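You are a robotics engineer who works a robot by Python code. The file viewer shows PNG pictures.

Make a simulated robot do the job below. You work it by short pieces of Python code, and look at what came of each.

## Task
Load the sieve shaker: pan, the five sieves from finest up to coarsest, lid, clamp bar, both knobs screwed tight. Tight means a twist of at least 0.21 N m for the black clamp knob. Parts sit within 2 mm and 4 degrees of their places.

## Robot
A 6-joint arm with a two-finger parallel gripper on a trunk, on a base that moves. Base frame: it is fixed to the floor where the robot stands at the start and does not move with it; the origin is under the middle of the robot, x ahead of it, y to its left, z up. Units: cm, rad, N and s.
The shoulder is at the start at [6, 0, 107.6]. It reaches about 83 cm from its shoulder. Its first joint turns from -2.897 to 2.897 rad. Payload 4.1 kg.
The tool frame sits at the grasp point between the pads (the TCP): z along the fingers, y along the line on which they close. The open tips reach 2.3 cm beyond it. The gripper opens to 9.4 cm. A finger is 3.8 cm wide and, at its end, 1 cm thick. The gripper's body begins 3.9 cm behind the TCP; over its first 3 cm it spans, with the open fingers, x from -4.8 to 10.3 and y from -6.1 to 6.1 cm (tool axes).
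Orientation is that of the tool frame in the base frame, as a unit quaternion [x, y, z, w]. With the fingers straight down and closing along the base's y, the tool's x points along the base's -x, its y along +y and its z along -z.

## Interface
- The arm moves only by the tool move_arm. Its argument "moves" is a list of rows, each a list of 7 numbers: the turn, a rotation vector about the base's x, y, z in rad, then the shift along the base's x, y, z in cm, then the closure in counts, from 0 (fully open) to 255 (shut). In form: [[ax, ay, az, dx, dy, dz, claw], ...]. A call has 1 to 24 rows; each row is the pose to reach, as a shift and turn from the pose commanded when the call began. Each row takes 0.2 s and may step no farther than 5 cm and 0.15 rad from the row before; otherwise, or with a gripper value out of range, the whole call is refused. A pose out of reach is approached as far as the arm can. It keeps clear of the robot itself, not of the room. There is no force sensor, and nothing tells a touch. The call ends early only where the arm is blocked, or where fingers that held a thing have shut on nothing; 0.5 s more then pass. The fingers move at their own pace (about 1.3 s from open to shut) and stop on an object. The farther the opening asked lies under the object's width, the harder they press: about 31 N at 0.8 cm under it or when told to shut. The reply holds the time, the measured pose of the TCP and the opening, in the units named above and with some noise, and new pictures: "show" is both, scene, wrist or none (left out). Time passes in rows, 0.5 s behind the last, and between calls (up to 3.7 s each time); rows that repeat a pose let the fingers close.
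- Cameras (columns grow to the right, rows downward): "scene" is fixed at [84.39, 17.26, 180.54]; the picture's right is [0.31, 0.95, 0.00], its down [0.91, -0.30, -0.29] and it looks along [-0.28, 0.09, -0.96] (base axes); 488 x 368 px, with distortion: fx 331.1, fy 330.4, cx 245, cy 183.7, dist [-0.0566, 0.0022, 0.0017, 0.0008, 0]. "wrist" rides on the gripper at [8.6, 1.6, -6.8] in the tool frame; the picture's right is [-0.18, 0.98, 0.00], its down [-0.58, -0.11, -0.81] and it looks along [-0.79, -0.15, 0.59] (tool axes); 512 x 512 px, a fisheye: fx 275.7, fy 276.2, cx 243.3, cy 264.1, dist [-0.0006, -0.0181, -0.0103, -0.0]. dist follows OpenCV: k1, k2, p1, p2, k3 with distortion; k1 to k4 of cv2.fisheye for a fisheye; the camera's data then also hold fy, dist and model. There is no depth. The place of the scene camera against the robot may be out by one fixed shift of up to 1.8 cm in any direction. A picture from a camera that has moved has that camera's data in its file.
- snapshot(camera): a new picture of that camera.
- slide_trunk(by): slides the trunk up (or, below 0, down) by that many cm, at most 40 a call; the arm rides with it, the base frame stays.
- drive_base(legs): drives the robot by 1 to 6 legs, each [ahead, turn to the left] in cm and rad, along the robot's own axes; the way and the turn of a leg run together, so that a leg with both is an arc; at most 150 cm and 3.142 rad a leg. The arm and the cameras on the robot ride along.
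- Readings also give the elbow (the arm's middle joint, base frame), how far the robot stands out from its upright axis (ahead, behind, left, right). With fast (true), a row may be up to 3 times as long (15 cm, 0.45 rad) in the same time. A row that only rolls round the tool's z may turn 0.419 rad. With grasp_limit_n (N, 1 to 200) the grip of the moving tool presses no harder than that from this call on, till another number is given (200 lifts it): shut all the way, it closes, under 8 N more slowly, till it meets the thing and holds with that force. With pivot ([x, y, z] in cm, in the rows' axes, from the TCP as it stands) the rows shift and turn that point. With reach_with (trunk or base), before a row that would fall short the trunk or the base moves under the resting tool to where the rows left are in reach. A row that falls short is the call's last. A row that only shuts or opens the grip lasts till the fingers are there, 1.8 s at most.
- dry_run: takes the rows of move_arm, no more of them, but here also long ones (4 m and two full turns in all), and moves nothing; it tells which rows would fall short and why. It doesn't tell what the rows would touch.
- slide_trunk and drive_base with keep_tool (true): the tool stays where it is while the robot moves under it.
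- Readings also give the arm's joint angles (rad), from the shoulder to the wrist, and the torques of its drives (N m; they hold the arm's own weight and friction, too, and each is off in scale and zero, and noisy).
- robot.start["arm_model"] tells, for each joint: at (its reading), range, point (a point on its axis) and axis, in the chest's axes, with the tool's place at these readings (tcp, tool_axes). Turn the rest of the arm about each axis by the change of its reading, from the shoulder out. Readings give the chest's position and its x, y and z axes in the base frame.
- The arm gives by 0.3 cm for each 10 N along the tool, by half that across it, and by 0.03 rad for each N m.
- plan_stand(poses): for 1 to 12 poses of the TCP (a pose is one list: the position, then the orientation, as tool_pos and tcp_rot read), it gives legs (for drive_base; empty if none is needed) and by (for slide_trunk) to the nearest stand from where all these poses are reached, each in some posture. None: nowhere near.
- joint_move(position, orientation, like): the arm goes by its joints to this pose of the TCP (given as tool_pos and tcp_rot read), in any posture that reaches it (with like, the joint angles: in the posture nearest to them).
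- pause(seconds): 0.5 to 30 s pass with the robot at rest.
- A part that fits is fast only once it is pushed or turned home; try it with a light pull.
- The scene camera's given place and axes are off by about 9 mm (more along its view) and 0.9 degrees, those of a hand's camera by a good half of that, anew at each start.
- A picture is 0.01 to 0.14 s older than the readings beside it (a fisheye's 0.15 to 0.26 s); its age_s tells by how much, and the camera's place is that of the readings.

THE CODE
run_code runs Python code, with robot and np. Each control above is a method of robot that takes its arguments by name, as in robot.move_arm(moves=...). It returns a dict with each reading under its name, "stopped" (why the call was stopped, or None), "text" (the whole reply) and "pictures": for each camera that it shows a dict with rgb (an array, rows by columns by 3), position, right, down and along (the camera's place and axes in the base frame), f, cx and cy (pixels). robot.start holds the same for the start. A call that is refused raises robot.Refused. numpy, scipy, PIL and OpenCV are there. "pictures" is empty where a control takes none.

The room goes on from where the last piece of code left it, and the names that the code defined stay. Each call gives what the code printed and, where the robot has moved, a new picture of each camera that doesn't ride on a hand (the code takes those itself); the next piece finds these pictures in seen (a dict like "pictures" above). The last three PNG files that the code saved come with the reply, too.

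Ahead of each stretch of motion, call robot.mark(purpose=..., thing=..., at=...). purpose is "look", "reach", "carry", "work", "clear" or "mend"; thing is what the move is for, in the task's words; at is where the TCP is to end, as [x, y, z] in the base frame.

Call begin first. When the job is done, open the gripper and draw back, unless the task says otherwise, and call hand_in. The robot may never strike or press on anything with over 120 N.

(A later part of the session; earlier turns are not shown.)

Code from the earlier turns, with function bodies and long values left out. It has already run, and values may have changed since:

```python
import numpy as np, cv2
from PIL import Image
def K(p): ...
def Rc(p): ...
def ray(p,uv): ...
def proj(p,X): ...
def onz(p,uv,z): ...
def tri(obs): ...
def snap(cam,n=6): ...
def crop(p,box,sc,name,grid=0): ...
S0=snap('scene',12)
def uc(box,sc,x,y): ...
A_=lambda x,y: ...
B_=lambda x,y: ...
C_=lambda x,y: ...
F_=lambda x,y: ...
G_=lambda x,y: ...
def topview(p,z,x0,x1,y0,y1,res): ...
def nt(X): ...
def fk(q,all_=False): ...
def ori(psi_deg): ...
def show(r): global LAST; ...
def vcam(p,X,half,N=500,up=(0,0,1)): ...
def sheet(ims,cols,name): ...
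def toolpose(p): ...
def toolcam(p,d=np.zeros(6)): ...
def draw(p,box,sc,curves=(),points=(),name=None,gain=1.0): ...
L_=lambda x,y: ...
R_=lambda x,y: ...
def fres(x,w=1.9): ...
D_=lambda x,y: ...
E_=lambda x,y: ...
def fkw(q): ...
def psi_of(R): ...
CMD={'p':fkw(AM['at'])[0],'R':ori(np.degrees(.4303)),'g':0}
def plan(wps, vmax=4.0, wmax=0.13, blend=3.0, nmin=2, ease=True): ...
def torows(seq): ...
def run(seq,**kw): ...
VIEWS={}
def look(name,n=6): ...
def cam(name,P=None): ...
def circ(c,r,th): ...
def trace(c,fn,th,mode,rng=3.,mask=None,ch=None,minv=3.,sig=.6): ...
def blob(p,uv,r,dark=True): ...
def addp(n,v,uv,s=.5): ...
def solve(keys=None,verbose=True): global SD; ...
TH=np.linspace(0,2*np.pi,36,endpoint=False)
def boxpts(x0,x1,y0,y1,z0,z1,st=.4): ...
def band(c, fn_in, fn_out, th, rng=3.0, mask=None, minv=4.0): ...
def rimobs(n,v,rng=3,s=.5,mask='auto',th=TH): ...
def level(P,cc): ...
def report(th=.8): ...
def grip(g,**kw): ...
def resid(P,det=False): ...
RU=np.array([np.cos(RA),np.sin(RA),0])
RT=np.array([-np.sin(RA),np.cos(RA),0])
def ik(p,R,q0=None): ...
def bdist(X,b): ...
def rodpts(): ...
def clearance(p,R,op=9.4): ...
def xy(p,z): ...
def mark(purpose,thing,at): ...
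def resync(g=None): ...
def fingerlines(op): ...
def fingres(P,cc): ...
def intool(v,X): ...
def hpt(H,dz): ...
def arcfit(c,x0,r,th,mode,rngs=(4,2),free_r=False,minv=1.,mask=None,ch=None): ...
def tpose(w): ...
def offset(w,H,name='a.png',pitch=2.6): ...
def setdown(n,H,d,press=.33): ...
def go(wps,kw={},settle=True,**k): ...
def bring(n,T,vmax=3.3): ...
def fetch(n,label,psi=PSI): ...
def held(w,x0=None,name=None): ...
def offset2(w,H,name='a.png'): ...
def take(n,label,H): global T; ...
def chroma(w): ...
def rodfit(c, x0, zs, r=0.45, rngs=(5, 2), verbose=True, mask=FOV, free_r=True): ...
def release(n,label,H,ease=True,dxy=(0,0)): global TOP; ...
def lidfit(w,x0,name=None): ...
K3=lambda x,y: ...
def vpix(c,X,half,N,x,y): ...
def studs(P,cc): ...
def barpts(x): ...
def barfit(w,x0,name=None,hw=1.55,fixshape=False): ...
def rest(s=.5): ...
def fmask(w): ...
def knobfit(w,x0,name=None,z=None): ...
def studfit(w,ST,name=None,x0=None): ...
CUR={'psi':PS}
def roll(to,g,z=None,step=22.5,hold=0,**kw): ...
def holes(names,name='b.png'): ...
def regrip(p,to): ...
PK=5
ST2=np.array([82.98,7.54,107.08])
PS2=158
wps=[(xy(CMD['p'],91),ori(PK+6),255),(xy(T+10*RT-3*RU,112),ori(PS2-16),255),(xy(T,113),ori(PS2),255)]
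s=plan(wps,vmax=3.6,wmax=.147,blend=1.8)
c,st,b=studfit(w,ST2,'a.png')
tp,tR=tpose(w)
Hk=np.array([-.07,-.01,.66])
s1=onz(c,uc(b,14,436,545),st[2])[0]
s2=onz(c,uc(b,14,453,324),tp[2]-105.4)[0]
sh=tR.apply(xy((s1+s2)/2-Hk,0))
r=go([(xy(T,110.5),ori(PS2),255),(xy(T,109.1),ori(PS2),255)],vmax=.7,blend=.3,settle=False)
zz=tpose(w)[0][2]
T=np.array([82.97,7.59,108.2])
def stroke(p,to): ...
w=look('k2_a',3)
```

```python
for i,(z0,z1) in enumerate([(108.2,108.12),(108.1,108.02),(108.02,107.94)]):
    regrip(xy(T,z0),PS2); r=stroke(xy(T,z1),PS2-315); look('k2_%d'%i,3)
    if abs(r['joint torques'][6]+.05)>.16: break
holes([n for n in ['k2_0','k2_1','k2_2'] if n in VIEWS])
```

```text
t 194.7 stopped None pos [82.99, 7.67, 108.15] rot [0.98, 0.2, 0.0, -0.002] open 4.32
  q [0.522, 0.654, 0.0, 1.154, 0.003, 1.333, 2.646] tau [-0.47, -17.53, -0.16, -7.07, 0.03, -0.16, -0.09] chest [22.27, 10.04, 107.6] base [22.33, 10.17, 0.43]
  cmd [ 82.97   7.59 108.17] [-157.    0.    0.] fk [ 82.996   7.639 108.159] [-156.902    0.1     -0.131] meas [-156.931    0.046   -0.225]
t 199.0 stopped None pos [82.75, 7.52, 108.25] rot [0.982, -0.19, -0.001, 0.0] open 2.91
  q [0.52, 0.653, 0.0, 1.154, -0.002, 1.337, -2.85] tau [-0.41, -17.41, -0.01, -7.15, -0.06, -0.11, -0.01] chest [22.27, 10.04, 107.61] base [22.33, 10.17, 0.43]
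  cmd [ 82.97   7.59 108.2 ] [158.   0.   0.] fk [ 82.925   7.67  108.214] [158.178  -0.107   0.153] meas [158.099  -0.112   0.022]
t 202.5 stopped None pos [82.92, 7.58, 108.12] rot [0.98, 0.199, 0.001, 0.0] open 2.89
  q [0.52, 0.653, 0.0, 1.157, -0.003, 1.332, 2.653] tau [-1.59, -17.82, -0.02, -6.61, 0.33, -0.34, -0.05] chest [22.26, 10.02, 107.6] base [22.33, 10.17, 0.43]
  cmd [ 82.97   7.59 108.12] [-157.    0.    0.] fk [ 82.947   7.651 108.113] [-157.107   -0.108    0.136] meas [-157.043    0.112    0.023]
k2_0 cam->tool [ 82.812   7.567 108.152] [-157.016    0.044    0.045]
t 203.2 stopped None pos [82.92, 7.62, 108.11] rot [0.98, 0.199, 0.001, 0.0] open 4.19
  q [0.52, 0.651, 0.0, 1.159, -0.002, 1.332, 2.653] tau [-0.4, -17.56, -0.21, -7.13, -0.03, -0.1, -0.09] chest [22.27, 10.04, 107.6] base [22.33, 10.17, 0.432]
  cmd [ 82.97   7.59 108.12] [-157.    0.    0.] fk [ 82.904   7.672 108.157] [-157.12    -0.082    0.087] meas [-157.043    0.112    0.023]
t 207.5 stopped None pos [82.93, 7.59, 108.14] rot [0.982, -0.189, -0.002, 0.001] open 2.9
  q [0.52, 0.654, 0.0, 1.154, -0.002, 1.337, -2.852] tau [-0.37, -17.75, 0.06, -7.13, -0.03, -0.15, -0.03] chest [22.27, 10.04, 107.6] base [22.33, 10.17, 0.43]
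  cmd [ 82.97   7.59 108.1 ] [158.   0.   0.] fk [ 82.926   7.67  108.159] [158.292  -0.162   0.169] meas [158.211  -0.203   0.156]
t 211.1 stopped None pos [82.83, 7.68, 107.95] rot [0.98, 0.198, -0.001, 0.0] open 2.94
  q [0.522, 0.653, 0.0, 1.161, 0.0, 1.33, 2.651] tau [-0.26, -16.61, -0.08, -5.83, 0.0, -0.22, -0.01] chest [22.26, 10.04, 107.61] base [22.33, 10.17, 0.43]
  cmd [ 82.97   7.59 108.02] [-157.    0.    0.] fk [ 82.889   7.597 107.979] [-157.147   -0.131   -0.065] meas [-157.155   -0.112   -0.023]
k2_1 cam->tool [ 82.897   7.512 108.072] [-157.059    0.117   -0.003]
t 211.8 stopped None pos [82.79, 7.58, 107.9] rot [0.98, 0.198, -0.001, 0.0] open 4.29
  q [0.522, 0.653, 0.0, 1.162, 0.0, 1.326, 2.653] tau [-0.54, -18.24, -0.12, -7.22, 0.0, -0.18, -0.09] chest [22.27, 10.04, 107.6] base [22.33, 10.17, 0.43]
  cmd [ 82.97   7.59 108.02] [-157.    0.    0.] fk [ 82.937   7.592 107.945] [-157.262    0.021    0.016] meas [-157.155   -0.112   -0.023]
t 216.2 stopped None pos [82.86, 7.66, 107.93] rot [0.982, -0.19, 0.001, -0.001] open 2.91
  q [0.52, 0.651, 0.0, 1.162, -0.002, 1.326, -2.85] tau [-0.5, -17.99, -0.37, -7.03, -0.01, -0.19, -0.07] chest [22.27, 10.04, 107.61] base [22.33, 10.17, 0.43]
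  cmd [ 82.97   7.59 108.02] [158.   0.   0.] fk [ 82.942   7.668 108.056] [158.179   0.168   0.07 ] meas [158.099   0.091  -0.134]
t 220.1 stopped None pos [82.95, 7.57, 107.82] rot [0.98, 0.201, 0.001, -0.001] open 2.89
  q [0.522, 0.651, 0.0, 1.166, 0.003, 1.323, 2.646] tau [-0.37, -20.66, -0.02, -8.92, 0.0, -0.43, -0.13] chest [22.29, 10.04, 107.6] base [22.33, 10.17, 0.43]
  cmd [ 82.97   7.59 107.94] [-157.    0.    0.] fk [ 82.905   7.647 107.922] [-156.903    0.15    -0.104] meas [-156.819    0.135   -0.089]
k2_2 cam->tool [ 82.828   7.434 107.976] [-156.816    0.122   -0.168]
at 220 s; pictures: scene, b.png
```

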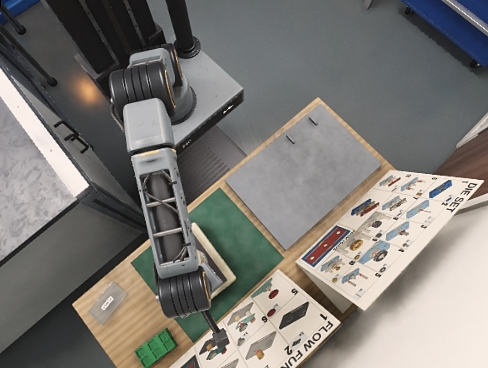

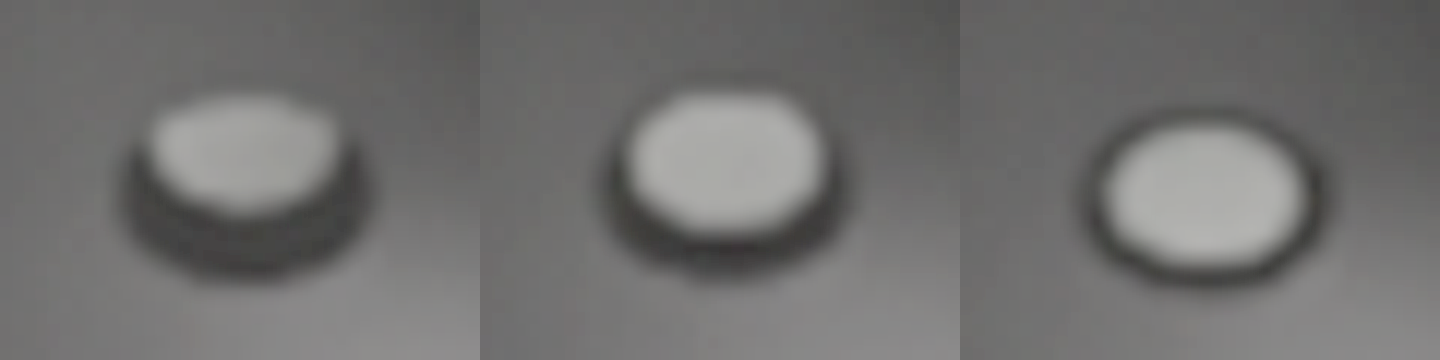

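```python
regrip(xy(T,107.98),PS2-45); r=stroke(xy(T,107.87),PS2-45-135)
while CUR['psi']>-160:
    tq=r['joint torques'][6]+.05
    if tq>.40: break
    r=roll(CUR['psi']-(22 if tq<.15 else 10),255,step=11.1)
w=look('k2_t',3); print(CUR,tpose(w)[0]); holes(['k2_2','k2_t','k1_j']); knobfit(w,Hk,'a.png');
```

```text
t 221.8 stopped None pos [82.97, 7.57, 107.87] rot [0.98, 0.201, 0.001, -0.001] open 4.29
  q [0.522, 0.653, 0.0, 1.164, 0.003, 1.325, 2.646] tau [-0.26, -17.41, 0.02, -7.21, -0.02, -0.21, -0.08] chest [22.27, 10.04, 107.6] base [22.33, 10.17, 0.43]
  cmd [ 82.97   7.59 107.94] [-157.    0.    0.] fk [ 82.915   7.646 107.878] [-156.903    0.05    -0.158] meas [-156.819    0.135   -0.089]
t 225.8 stopped None pos [82.91, 7.56, 107.94] rot [0.835, -0.551, 0.002, 0.0] open 2.88
  q [0.52, 0.649, 0.0, 1.166, -0.002, 1.321, -2.065] tau [-0.81, -18.02, -0.27, -6.87, -0.11, -0.21, -0.05] chest [22.27, 10.04, 107.61] base [22.33, 10.17, 0.43]
  cmd [ 82.97   7.59 107.98] [113.   0.   0.] fk [ 82.939   7.67  108.033] [113.202   0.25   -0.22 ] meas [113.16    0.191  -0.126]
t 227.8 stopped None pos [82.92, 7.57, 107.9] rot [0.192, 0.981, -0.001, -0.003] open 2.88
  q [0.52, 0.656, 0.0, 1.157, -0.003, 1.333, 0.297] tau [-0.12, -16.0, -0.11, -5.62, 0.02, 0.03, 0.03] chest [22.26, 10.04, 107.61] base [22.33, 10.17, 0.43]
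  cmd [ 82.97   7.59 107.87] [-22.   0.   0.] fk [ 82.931   7.656 107.947] [-22.118   0.199  -0.24 ] meas [-22.148   0.315  -0.179]
t 228.5 stopped None pos [82.92, 7.56, 107.89] rot [0.377, 0.926, 0.0, -0.003] open 2.88
  q [0.522, 0.656, 0.0, 1.155, 0.0, 1.333, 0.679] tau [-0.47, -15.87, -0.26, -5.99, 0.04, 0.06, -0.04] chest [22.26, 10.04, 107.61] base [22.33, 10.17, 0.43]
  cmd [ 82.97   7.59 107.87] [-44.   0.   0.] fk [ 82.97    7.593 108.014] [-44.16    0.111  -0.095] meas [-44.306   0.318  -0.13 ]
t 229.2 stopped None pos [82.94, 7.66, 107.88] rot [0.544, 0.839, 0.0, -0.002] open 2.88
  q [0.522, 0.656, 0.0, 1.155, 0.002, 1.333, 1.059] tau [-0.4, -15.45, 0.0, -6.22, 0.12, 0.22, 0.03] chest [22.26, 10.04, 107.61] base [22.33, 10.17, 0.43]
  cmd [ 82.97   7.59 107.87] [-66.   0.   0.] fk [ 82.974   7.626 108.014] [-65.96    0.165  -0.075] meas [-65.918   0.192  -0.125]
t 229.9 stopped None pos [82.94, 7.67, 107.87] rot [0.691, 0.723, 0.0, 0.0] open 2.88
  q [0.522, 0.653, 0.0, 1.164, 0.0, 1.326, 1.433] tau [0.88, -17.7, -0.21, -6.37, -0.4, -0.04, 0.31] chest [22.28, 10.06, 107.6] base [22.33, 10.17, 0.432]
  cmd [ 82.97   7.59 107.87] [-88.   0.   0.] fk [ 82.894   7.598 107.878] [-87.361   0.008  -0.089] meas [-87.407   0.      0.   ]
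t 230.6 stopped None pos [82.93, 7.68, 107.87] rot [0.751, 0.66, 0.0, 0.001] open 2.9
  q [0.522, 0.651, 0.0, 1.168, 0.0, 1.323, 1.609] tau [0.39, -17.17, -0.22, -6.81, -0.03, 0.37, 0.45] chest [22.3, 10.05, 107.6] base [22.33, 10.17, 0.43]
  cmd [ 82.97   7.59 107.87] [-98.   0.   0.] fk [ 82.857   7.601 107.855] [-97.445  -0.005  -0.031] meas [-97.38   -0.076   0.086]
k2_t cam->tool [ 82.969   7.429 108.006] [-97.356   0.064   0.136]
{'psi': -98} [ 82.919   7.57  107.92 ]
knob [-0.085 -0.089  0.778] [21, 25] 0.36
at 231 s; pictures: scene, b.png, a.png
```

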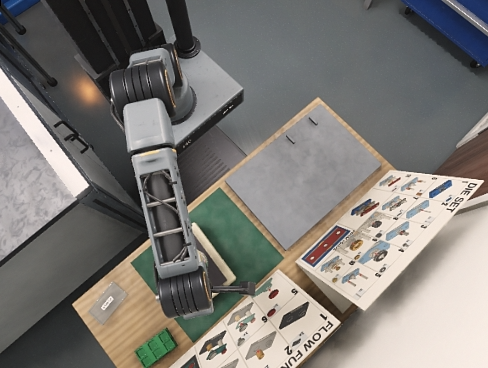

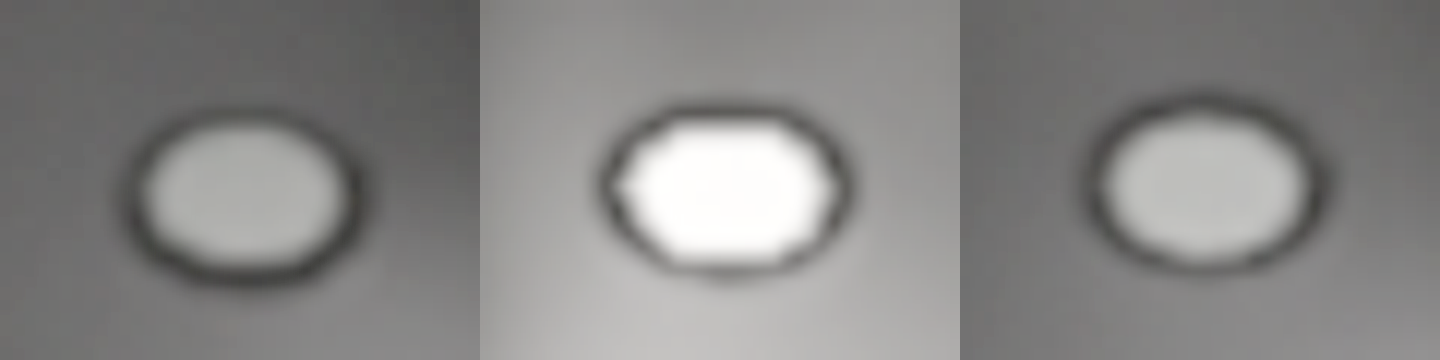

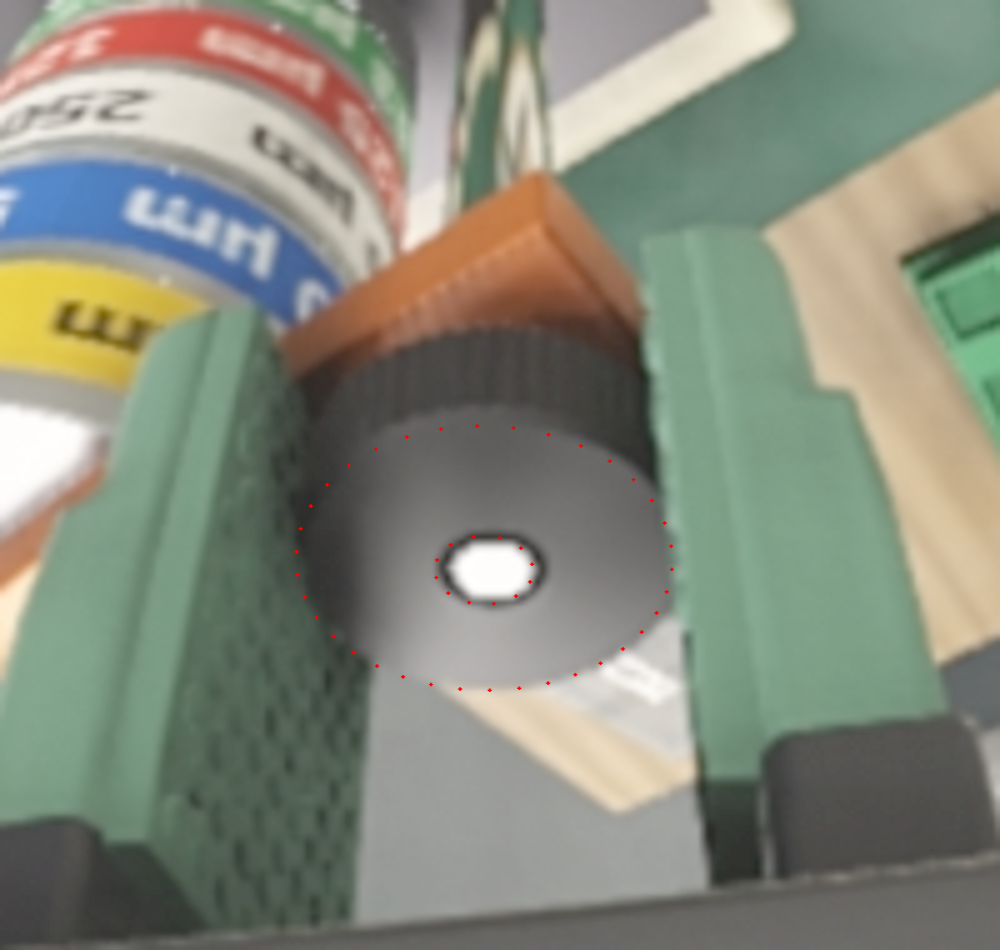

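```python
E=np.array([67,20,115.]); mark('clear','second clamp knob',E)
run([(CMD['p'].copy(),CMD['R'],125)],grasp_limit_n=200)
go([(xy(CMD['p'],112.5),ori(-95),100),(E,ori(-48),0)],vmax=3,blend=1.8)
w=look('final'); SF=snap('scene'); c=cam('final')
Image.fromarray(vcam(c,[76.2,5.2,98],14,1000)).save('a.png')
sheet([draw(S,(60,80,400,368),3) for S in (S0,SF)],2,'b.png')
ang=np.radians(125+np.arange(-60,61,3.))
for nm,zt in [('green',93.53),('red',96.12),('blue',101.31),('yellow',103.9)]:
    print(nm,end=''); arcfit(chroma(c),[76.24,5.15,zt-2.3],4.03,ang,'abs',rngs=(2.2,1.3),minv=5)
print('lid',end=''); arcfit(c,[76.24,5.15,104.35],4.01,ang,'abs',rngs=(2.2,1.3));
```

```text
t 231.3 stopped None pos [82.93, 7.66, 107.86] rot [0.754, 0.657, 0.001, 0.0] open 4.79
  q [0.522, 0.651, 0.0, 1.166, 0.0, 1.323, 1.618] tau [-0.54, -17.72, -0.39, -7.39, 0.01, -0.18, -0.05] chest [22.27, 10.04, 107.6] base [22.33, 10.17, 0.43]
  cmd [ 82.97   7.59 107.87] [-98.   0.   0.] fk [ 82.902   7.597 107.922] [-97.961  -0.      0.083] meas [-97.865   0.086   0.075]
t 233.9 stopped None pos [66.91, 20.15, 115.0] rot [0.406, 0.914, 0.0, -0.001] open 9.25
  q [0.244, 0.094, 0.0, 1.752, 0.0, 1.299, 1.021] tau [0.23, -9.97, -0.08, -7.53, 0.1, -0.03, -0.02] chest [22.25, 10.05, 107.6] base [22.33, 10.17, 0.43]
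  cmd [ 67.  20. 115.] [-48.   0.   0.] fk [ 66.948  20.059 115.053] [-47.827   0.103  -0.175] meas [-47.902   0.105  -0.047]
final cam->tool [ 67.006  19.906 115.078] [-47.924   0.027  -0.091]
green  arc [76.102  5.136 91.23   4.03 ] n 41 / 41 rms 0.25
red  arc [76.136  5.048 93.82   4.03 ] n 41 / 41 rms 0.1
blue  arc [76.118  4.992 99.01   4.03 ] n 40 / 41 rms 0.09
yellow  arc [ 76.121   5.077 101.6     4.03 ] n 41 / 41 rms 0.09
lid  arc [ 75.947   5.114 104.35    4.01 ] n 36 / 41 rms 0.6
at 234 s; pictures: scene, a.png
```

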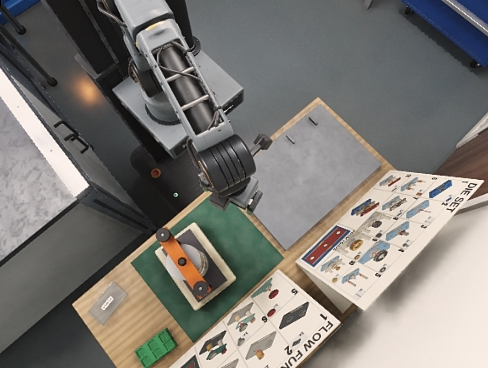

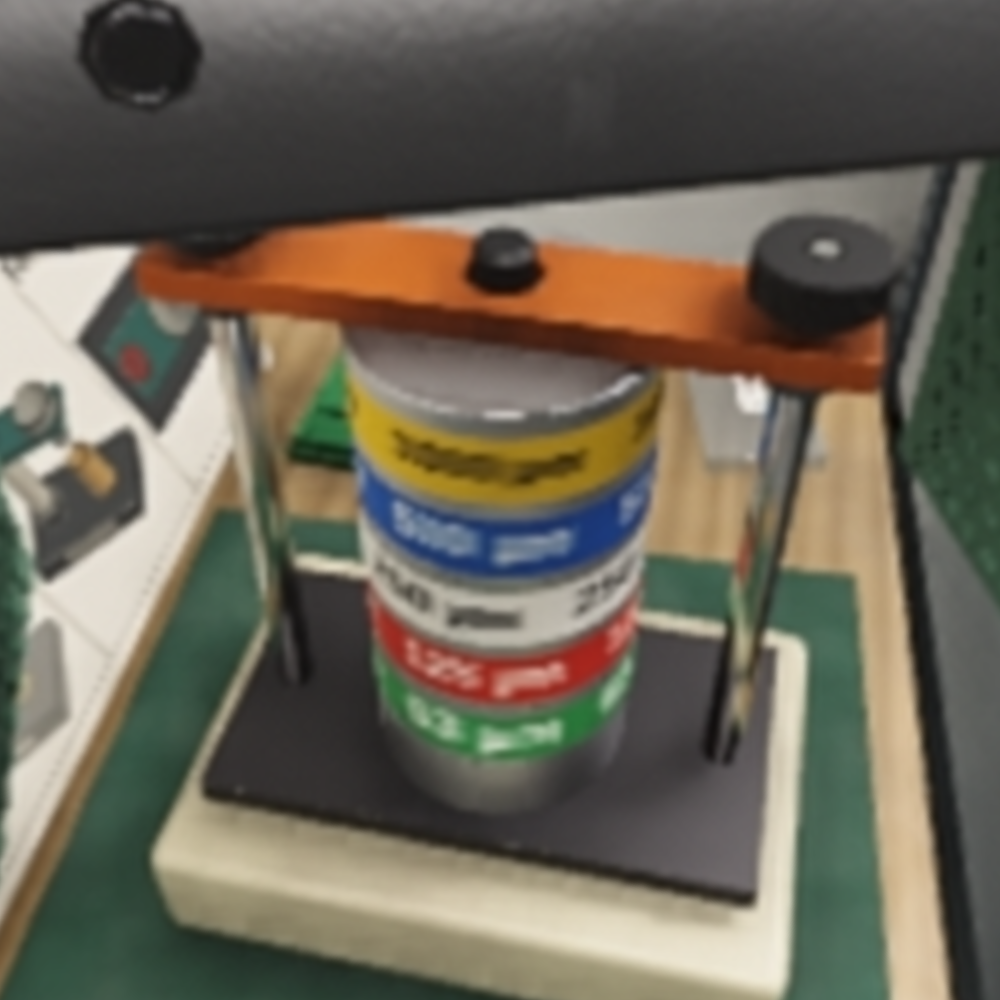

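```python
sheet([draw(S,(70,200,290,368),4) for S in (S0,SF)],2,'c.png')
```

```text
at 234 s; pictures: c.png
```

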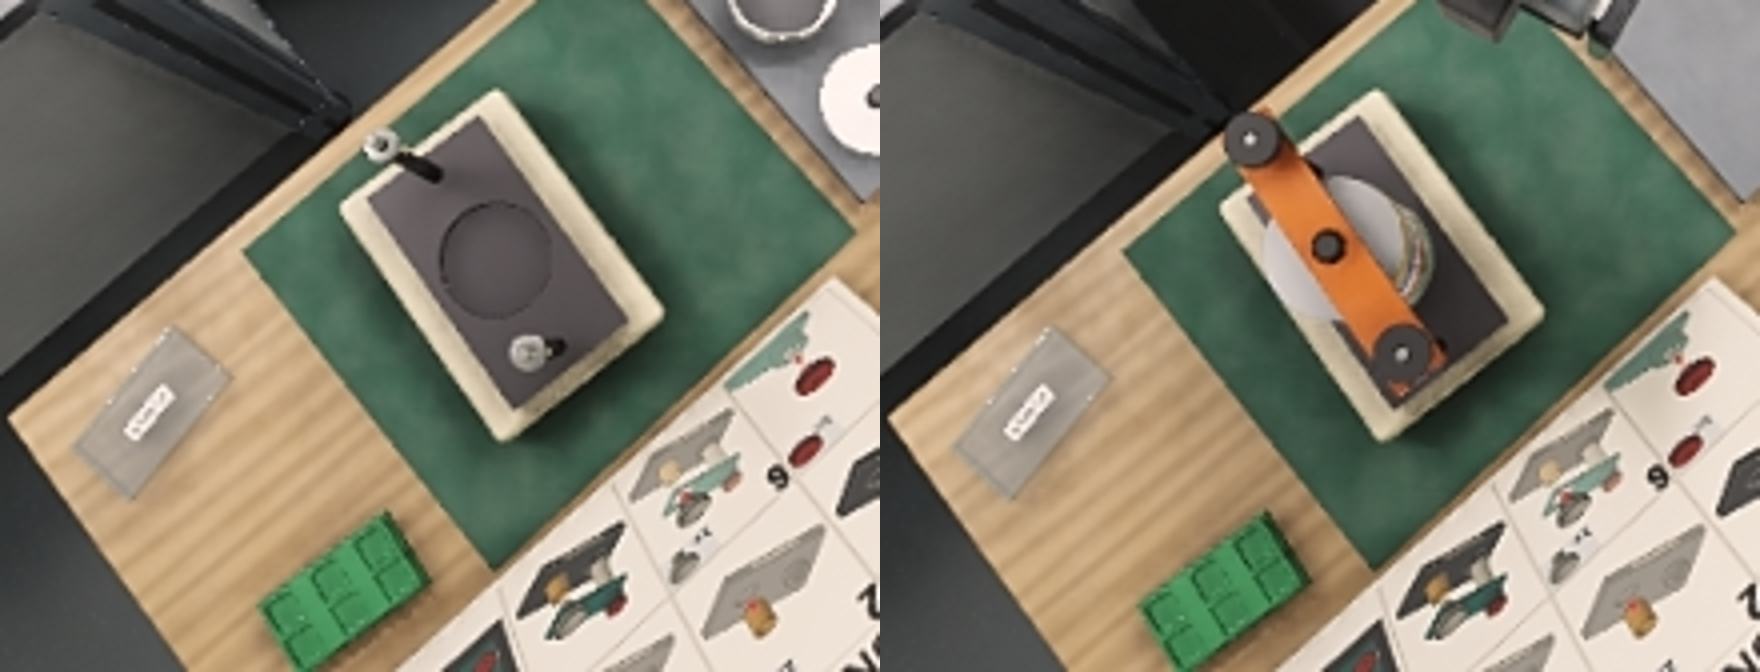

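Request:
hand_in()

```text
Handed in.
```

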